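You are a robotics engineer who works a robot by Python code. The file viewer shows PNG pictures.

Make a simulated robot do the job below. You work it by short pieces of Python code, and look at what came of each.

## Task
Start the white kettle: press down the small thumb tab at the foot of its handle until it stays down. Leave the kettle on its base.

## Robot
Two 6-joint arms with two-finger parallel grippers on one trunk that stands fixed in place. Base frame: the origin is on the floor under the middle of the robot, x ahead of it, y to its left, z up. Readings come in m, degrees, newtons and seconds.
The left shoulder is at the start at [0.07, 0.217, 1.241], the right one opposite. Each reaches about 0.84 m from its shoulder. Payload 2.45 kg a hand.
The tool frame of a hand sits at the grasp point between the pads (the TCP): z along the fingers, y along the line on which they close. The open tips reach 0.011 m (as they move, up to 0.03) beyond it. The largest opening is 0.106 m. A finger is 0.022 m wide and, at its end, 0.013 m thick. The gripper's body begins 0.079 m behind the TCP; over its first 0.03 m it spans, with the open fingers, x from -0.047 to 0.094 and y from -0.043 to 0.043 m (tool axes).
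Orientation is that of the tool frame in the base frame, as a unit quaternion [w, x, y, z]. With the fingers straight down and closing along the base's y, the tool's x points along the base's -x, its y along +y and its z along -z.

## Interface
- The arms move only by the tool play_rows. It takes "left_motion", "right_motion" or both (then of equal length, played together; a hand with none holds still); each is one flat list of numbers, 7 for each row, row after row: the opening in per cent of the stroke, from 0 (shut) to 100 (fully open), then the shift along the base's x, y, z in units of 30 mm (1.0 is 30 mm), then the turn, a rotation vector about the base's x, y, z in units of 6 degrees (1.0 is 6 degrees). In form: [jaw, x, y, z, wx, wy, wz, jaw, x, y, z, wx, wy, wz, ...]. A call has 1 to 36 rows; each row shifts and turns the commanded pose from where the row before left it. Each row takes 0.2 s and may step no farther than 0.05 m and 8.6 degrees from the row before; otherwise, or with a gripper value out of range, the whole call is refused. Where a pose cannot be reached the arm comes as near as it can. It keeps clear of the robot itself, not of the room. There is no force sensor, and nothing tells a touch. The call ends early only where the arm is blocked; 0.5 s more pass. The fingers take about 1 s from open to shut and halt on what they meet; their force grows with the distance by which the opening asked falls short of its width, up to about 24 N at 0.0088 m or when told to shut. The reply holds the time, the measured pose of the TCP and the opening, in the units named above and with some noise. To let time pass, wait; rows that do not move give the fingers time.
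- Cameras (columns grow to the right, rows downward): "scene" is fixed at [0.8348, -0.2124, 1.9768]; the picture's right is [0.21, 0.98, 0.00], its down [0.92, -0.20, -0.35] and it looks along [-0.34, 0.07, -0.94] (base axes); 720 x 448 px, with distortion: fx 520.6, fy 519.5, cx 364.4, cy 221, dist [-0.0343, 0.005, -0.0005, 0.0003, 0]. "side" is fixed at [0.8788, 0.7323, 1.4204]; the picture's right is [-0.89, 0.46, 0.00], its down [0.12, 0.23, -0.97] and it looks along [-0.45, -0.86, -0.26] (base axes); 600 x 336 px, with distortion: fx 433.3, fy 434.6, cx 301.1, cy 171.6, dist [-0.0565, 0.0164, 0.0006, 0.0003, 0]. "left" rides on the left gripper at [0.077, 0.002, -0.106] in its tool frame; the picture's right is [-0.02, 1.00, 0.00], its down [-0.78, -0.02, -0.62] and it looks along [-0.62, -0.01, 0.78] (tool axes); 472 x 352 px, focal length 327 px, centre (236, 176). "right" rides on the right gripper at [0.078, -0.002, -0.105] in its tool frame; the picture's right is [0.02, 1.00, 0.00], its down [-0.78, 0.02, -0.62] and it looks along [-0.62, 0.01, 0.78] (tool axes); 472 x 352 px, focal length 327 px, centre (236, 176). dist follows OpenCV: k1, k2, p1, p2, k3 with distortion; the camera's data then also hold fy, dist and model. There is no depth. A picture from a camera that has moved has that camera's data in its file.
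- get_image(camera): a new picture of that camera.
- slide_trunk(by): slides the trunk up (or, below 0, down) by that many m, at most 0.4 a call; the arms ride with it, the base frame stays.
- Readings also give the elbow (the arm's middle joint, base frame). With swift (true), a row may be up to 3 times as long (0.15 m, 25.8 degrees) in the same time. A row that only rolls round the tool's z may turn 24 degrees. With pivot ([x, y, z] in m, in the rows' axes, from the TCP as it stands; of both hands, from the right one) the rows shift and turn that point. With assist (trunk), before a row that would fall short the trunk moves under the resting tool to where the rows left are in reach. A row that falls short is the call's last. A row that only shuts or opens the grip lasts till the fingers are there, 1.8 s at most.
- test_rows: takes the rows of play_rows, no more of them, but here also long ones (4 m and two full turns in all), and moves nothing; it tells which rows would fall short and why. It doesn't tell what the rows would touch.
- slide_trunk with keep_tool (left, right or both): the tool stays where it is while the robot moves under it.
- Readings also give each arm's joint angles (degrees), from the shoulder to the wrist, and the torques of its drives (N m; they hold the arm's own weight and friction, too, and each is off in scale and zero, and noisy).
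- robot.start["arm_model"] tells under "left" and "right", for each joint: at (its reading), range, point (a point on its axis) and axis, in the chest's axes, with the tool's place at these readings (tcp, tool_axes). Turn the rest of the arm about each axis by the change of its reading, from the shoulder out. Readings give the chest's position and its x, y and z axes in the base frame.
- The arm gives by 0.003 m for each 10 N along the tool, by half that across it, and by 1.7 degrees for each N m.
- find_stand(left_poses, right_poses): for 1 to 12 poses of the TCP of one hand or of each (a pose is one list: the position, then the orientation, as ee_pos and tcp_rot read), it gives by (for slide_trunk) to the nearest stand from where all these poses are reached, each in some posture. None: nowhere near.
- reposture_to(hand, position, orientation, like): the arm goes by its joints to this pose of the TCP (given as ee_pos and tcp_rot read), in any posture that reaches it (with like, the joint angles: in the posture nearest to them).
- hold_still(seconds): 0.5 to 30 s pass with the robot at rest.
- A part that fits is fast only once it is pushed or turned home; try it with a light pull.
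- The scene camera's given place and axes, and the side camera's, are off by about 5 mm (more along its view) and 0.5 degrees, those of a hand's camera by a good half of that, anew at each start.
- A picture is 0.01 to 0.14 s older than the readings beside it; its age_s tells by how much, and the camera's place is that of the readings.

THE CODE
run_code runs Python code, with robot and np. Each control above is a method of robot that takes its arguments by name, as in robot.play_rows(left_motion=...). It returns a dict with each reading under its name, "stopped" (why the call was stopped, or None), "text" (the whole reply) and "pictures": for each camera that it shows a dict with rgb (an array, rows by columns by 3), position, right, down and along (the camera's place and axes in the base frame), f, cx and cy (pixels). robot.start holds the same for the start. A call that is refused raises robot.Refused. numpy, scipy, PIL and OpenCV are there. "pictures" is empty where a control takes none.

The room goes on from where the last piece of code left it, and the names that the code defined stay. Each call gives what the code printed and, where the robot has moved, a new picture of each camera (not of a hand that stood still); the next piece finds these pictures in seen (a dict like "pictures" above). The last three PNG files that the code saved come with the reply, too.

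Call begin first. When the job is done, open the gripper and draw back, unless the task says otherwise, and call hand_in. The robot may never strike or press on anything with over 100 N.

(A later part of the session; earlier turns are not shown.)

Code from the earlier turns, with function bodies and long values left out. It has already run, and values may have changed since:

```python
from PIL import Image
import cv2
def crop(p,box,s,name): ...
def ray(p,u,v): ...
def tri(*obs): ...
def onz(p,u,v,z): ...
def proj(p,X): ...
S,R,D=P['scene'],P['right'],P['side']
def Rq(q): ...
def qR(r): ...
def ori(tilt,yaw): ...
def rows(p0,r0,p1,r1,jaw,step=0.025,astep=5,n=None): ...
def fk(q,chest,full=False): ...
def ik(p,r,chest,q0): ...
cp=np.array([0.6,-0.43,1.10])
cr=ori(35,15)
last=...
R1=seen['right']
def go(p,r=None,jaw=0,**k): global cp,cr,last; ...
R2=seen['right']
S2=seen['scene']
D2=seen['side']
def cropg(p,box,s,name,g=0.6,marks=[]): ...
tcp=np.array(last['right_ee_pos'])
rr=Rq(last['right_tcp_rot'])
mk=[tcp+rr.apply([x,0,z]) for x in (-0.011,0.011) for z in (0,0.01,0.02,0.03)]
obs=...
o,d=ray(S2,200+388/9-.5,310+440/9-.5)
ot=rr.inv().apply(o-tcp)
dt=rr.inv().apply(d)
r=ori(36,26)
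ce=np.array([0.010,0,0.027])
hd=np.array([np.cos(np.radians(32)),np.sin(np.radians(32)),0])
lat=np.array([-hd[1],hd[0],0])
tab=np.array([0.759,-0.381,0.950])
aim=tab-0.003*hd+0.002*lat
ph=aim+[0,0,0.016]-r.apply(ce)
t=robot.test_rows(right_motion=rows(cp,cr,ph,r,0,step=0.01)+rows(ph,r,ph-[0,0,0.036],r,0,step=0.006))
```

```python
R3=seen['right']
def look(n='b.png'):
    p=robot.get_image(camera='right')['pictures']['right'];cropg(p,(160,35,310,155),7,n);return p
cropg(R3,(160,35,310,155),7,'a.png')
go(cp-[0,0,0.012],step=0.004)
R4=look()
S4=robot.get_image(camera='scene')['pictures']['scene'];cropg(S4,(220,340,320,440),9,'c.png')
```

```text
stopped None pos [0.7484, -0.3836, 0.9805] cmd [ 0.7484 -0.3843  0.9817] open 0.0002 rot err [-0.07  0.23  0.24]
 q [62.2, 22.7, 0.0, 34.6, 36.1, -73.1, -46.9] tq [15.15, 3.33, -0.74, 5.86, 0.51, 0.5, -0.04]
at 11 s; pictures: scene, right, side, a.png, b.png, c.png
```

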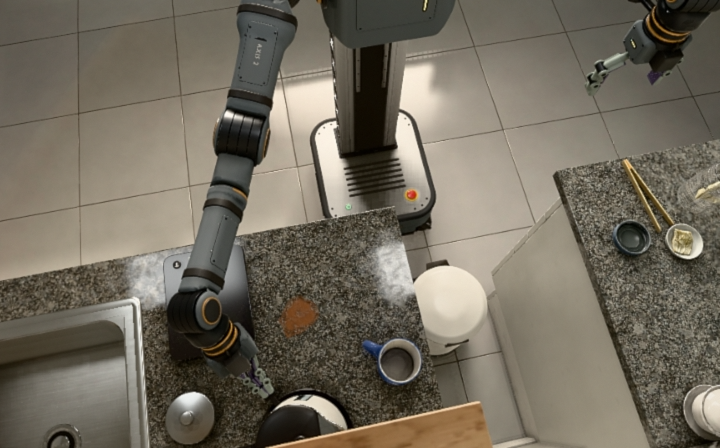

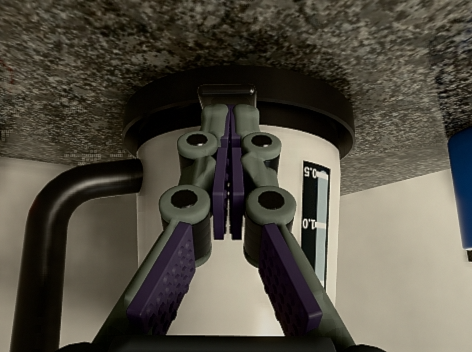

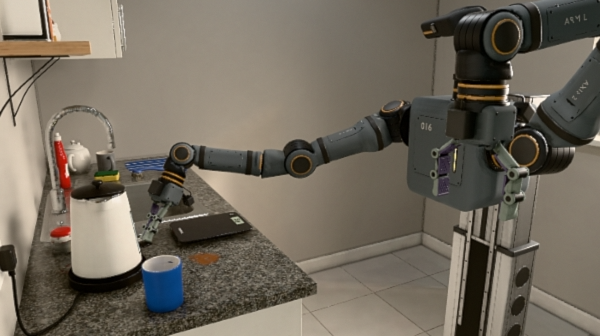

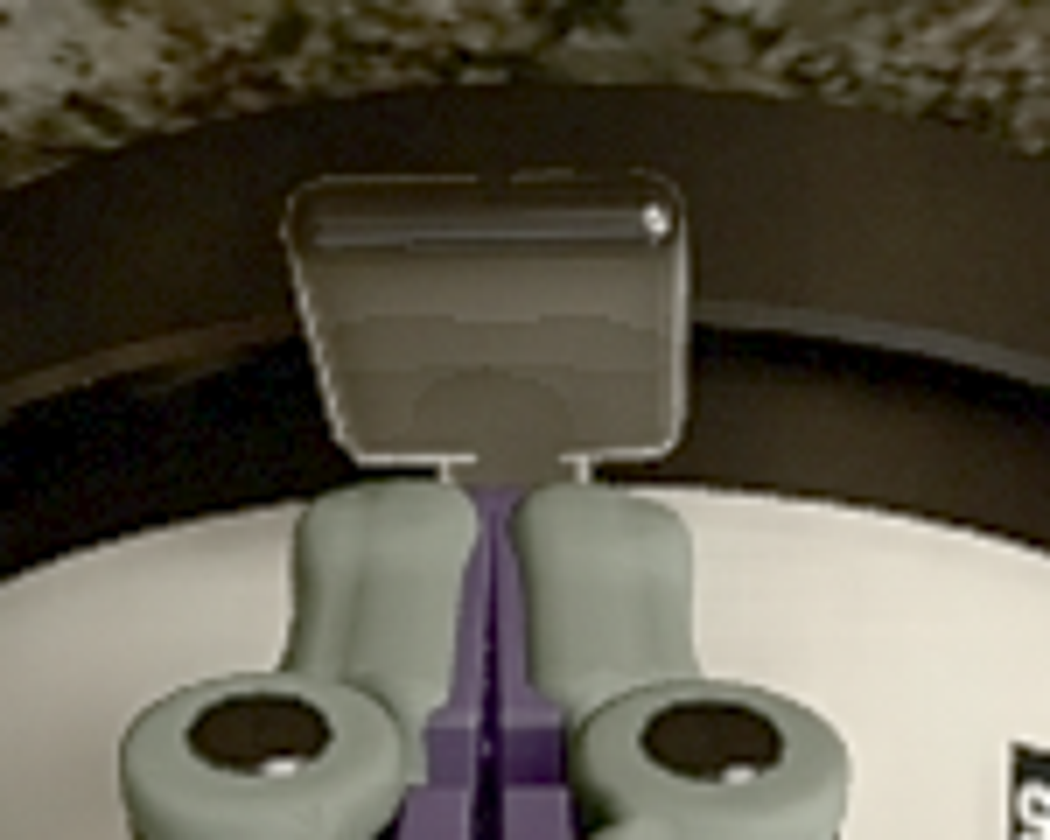

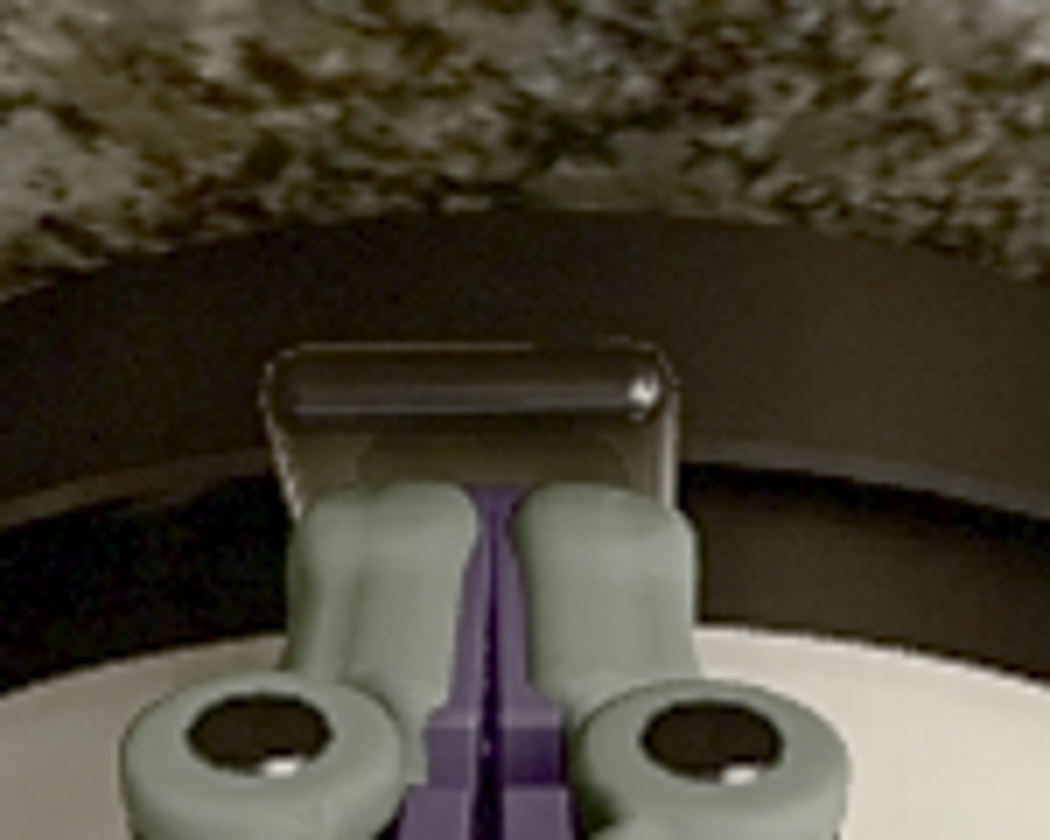

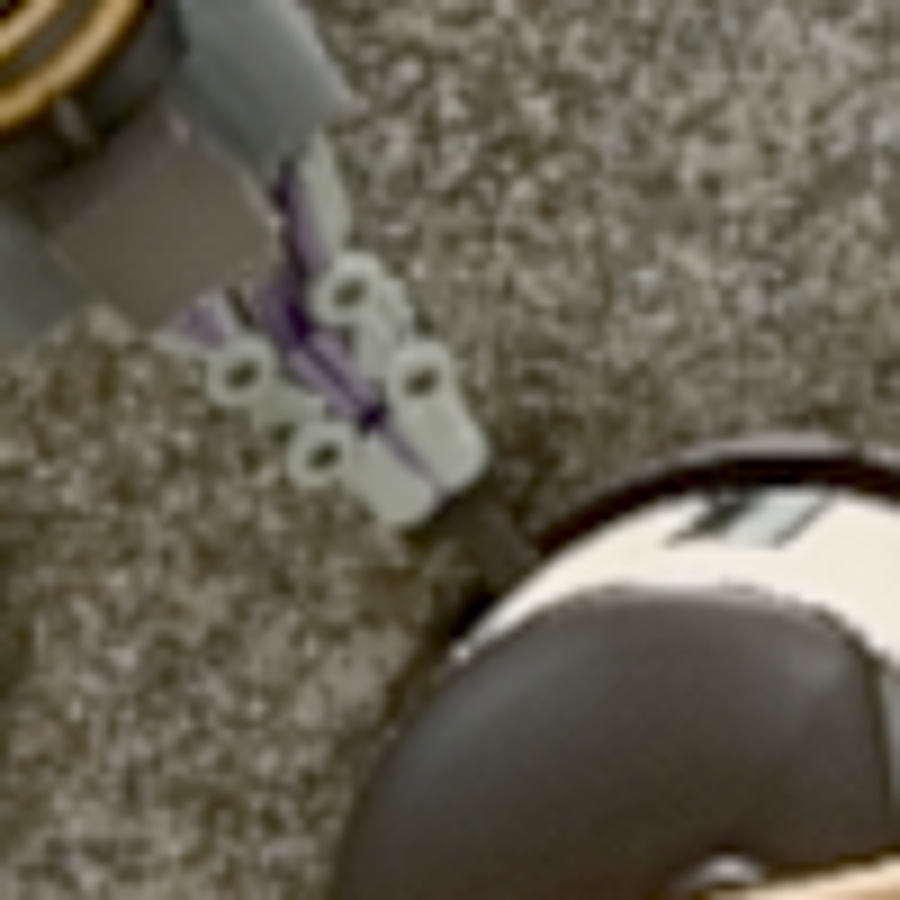

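```python
go(cp+0.003*hd-0.001*lat,n=1)
go(cp-[0,0,0.004],step=0.002)
Ra=look('a.png')
go(cp-[0,0,0.004],step=0.002)
Rb=look('b.png')
```

```text
stopped None pos [0.7534, -0.3827, 0.9819] cmd [ 0.7515 -0.3836  0.9817] open 0.0002 rot err [0.03 0.25 0.28]
 q [64.0, 22.2, 0.0, 31.7, 35.6, -72.2, -47.7] tq [15.61, 2.06, -0.76, 5.6, 0.47, 0.71, -0.14]
stopped None pos [0.7526, -0.3827, 0.9785] cmd [ 0.7515 -0.3836  0.9777] open 0.0002 rot err [-0.07  0.23  0.24]
 q [64.3, 22.2, 0.0, 30.4, 35.6, -71.3, -48.3] tq [15.51, 2.46, -0.2, 5.45, 0.29, 0.59, -0.1]
stopped None pos [0.7523, -0.3841, 0.9744] cmd [ 0.7515 -0.3836  0.9737] open 0.0002 rot err [-0.07  0.23  0.24]
 q [63.5, 22.2, 0.0, 31.2, 35.8, -71.2, -48.2] tq [15.08, 2.73, -0.48, 5.52, 0.6, 0.54, -0.04]
at 14 s; pictures: scene, right, side, a.png, b.png
```

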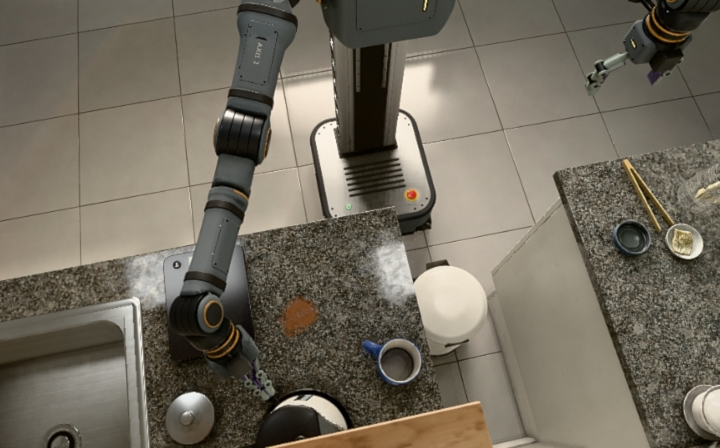

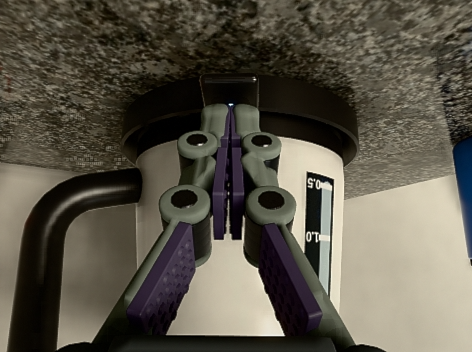

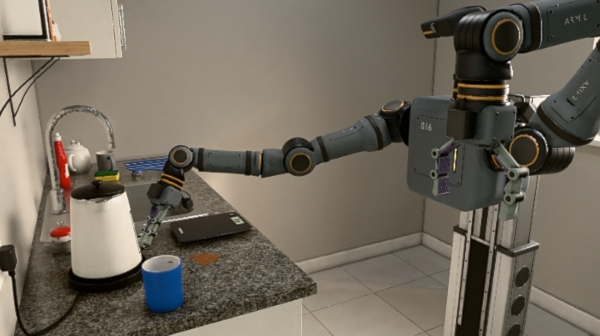

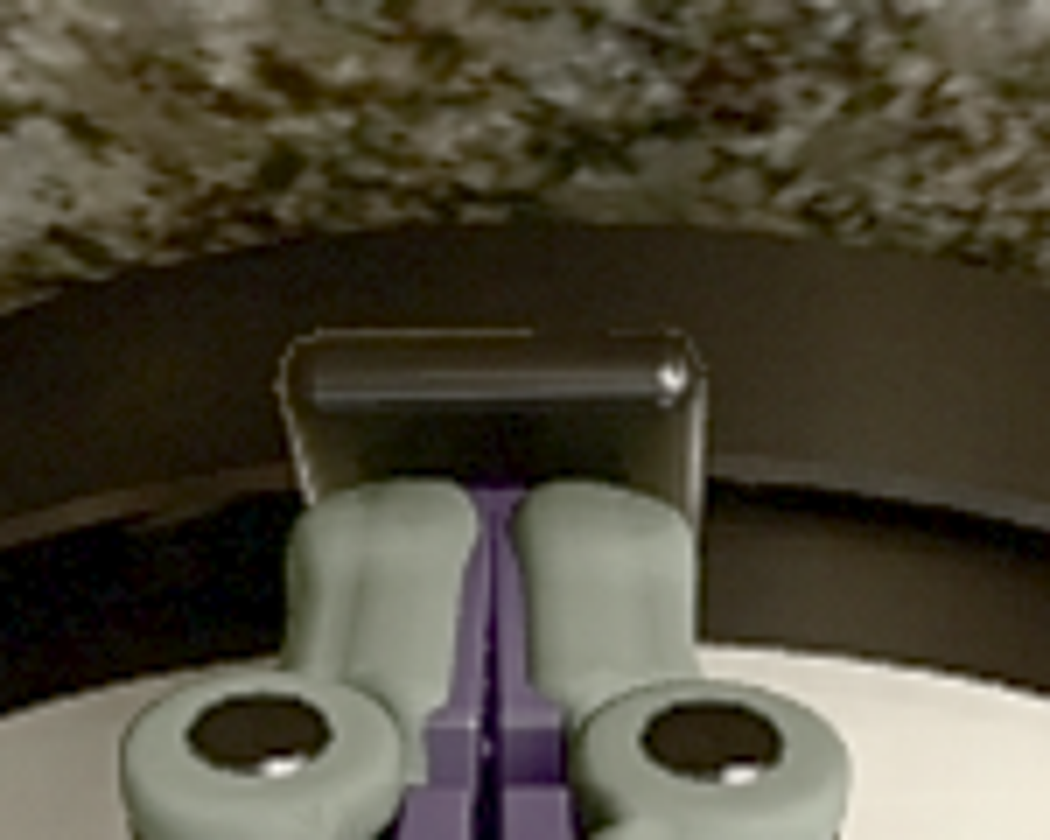

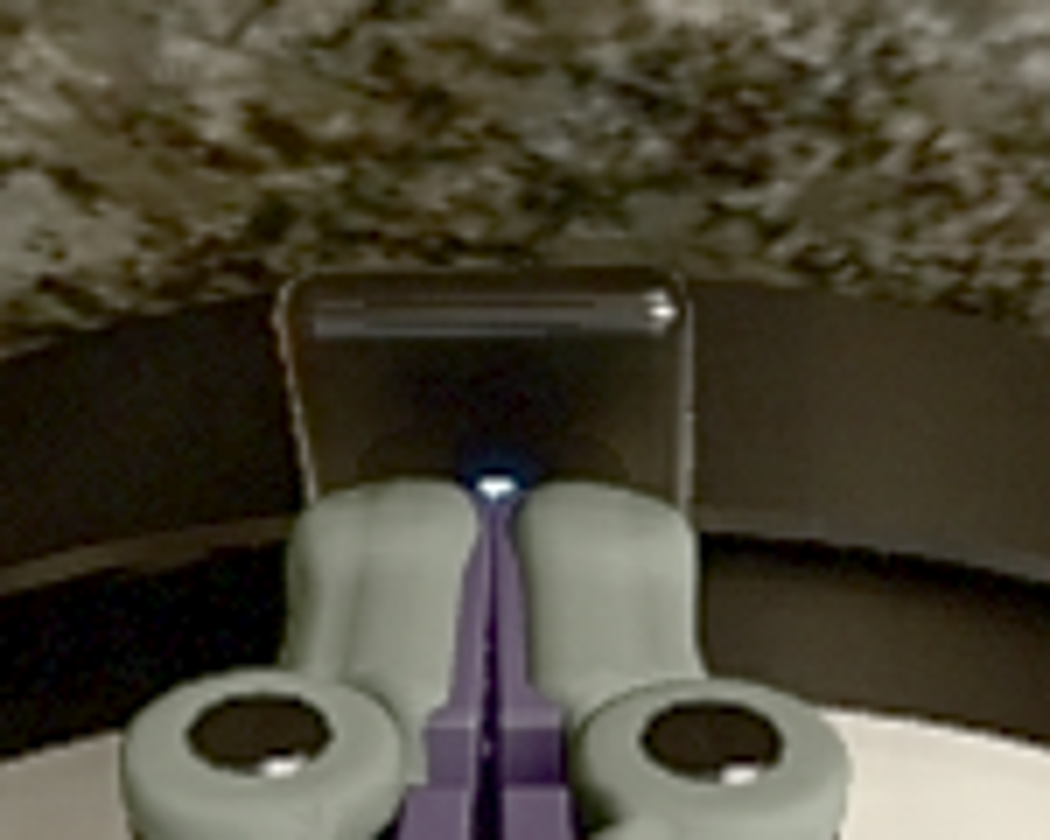

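```python
go(cp+[0,0,0.02],step=0.005)
Rc=look('a.png')
go([0.68,-0.41,1.04],ori(35,20),step=0.012)
```

```text
stopped None pos [0.7508, -0.383, 0.994] cmd [ 0.7515 -0.3836  0.9937] open 0.0002 rot err [-0.07  0.23  0.24]
 q [63.7, 22.5, 0.0, 34.4, 35.4, -74.1, -46.4] tq [15.3, 2.96, -0.37, 5.87, 0.71, 0.5, -0.07]
stopped None pos [0.6796, -0.4091, 1.0411] cmd [ 0.68 -0.41  1.04] open 0.0002 rot err [-0.07 -0.01  0.15]
 q [46.5, 32.4, 0.0, 69.5, 42.7, -87.8, -28.2] tq [13.19, 4.52, -0.47, 4.31, 0.19, 0.8, -0.09]
at 18 s; pictures: scene, right, side, a.png
```

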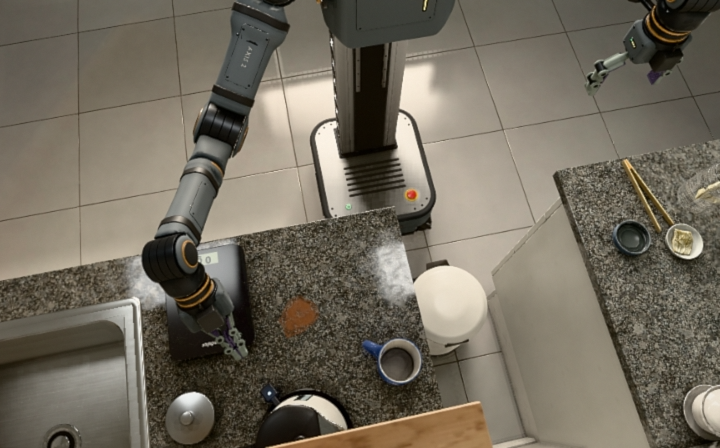

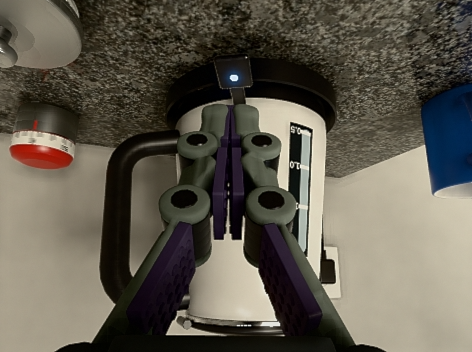

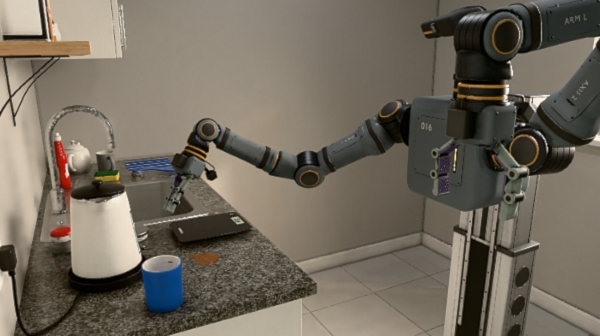

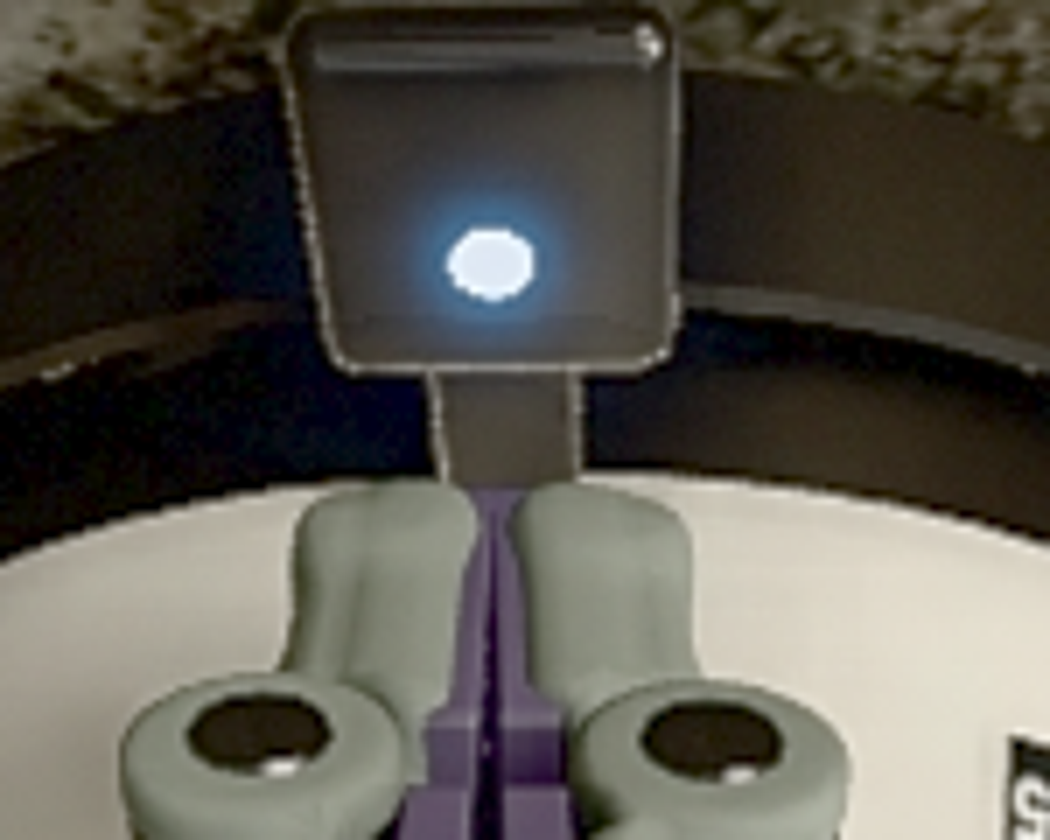

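```python
go([0.6,-0.43,1.10],ori(35,15),step=0.015)
go(cp,jaw=100,n=1)
print(robot.hold_still(seconds=2)['text'])
p=robot.get_image(camera='right')['pictures']['right']
a=np.hstack([R1['rgb'][40:300,130:360],p['rgb'][40:300,130:360]])[::-1,::-1]
Image.fromarray(a).resize((1380,780),Image.BICUBIC).save('a.png')
```

```text
stopped None pos [0.6003, -0.4294, 1.0982] cmd [ 0.6  -0.43  1.1 ] open 0.0002 rot err [-0.1   0.13  0.15]
 q [35.8, 49.5, 0.0, 91.2, 58.0, -92.3, -11.2] tq [10.59, 6.59, -0.37, 3.01, 0.0, 0.74, -0.13]
stopped None pos [0.6008, -0.4299, 1.0983] cmd [ 0.6  -0.43  1.1 ] open 0.1057 rot err [0.03 0.25 0.08]
 q [36.2, 49.3, 0.0, 90.8, 57.9, -92.6, -11.4] tq [10.03, 7.46, -0.43, 3.56, 0.08, 0.8, -0.11]
time: 23.5
left_ee_pos: [0.4022, 0.3361, 1.2276]
left_tcp_rot: [-0.001, -0.001, 1.0, 0.0]
left_opening: 0.106
left_joint angles: [4.2, 146.1, 0.0, 109.8, 145.2, -77.7, 11.2]
left_joint torques: [8.55, 8.29, -0.21, -6.15, -0.12, -0.08, -0.12]
left_elbow: [0.0815, 0.3807, 1.4894]
right_ee_pos: [0.6008, -0.4298, 1.0983]
right_tcp_rot: [0.296, -0.125, 0.946, 0.04]
right_opening: 0.1057
right_joint angles: [36.2, 49.3, 0.0, 90.8, 57.9, -92.6, -11.4]
right_joint torques: [10.29, 7.05, -0.45, 3.0, 0.04, 0.81, -0.09]
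right_elbow: [0.2063, -0.4407, 1.1009]
trunk travel left (down, up): [-0.714, 0.226]
chest position: [0.0018, -0.0007, 1.2436]
chest axes: [[1.0, 0.0, -0.0025], [0.0, 1.0, 0.0004], [0.0025, -0.0004, 1.0]]
at 24 s; pictures: scene, right, side, a.png
```

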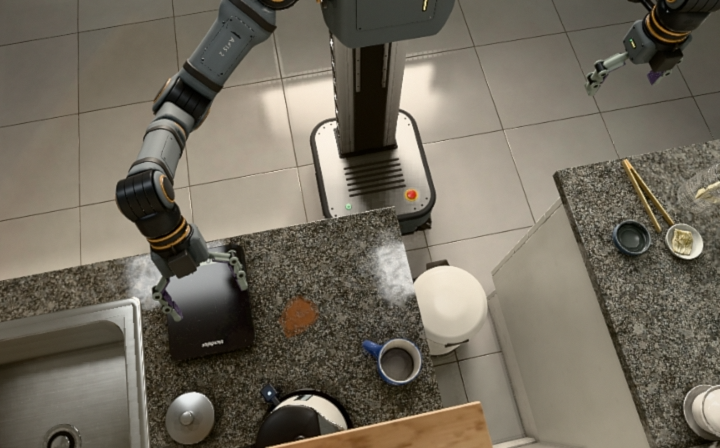

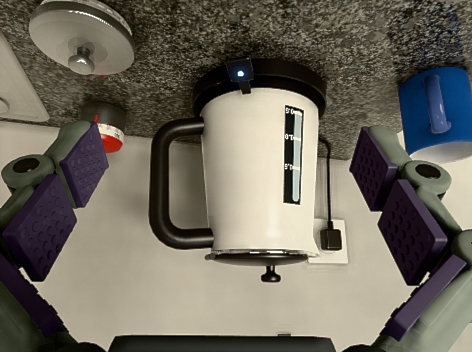

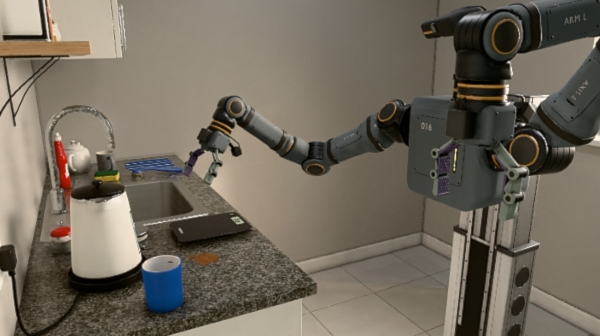

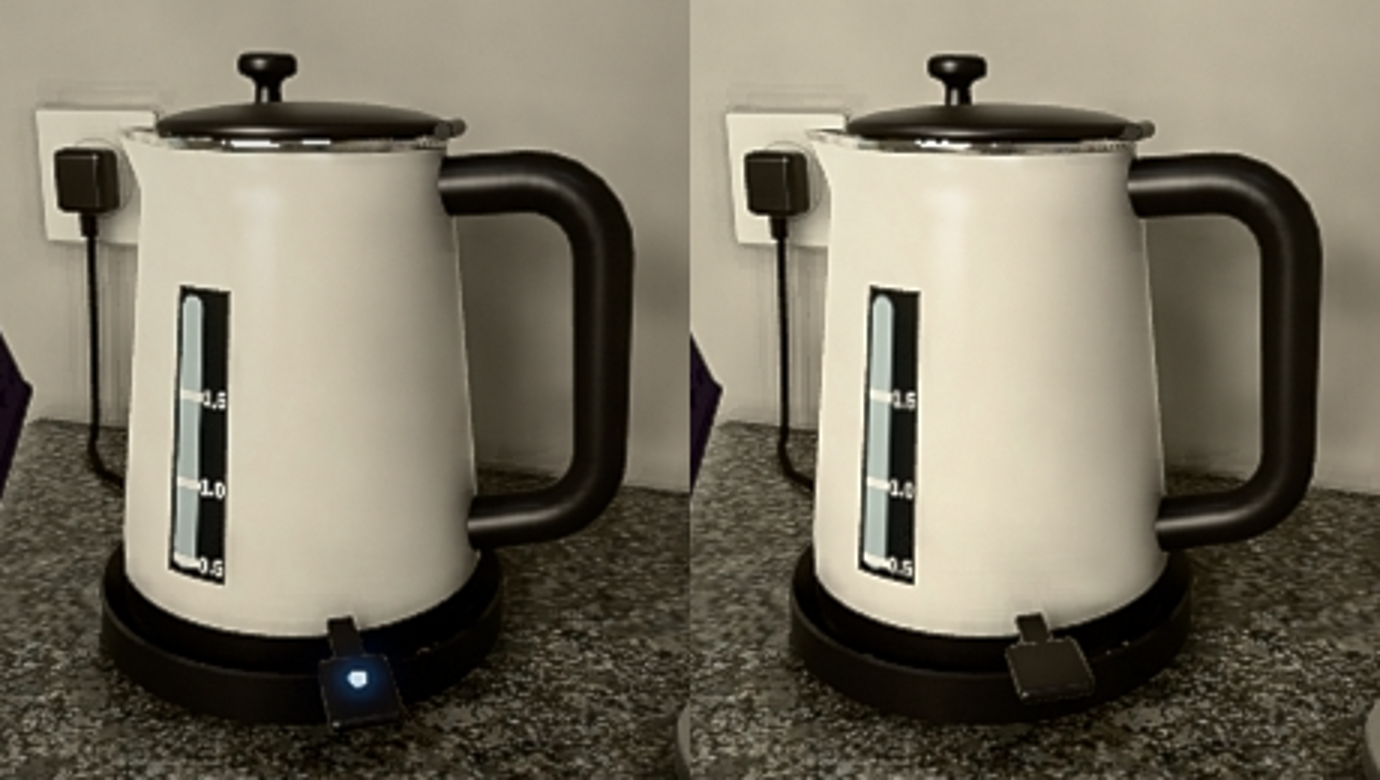

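Request:
hand_in()

```text
Handed in.
```

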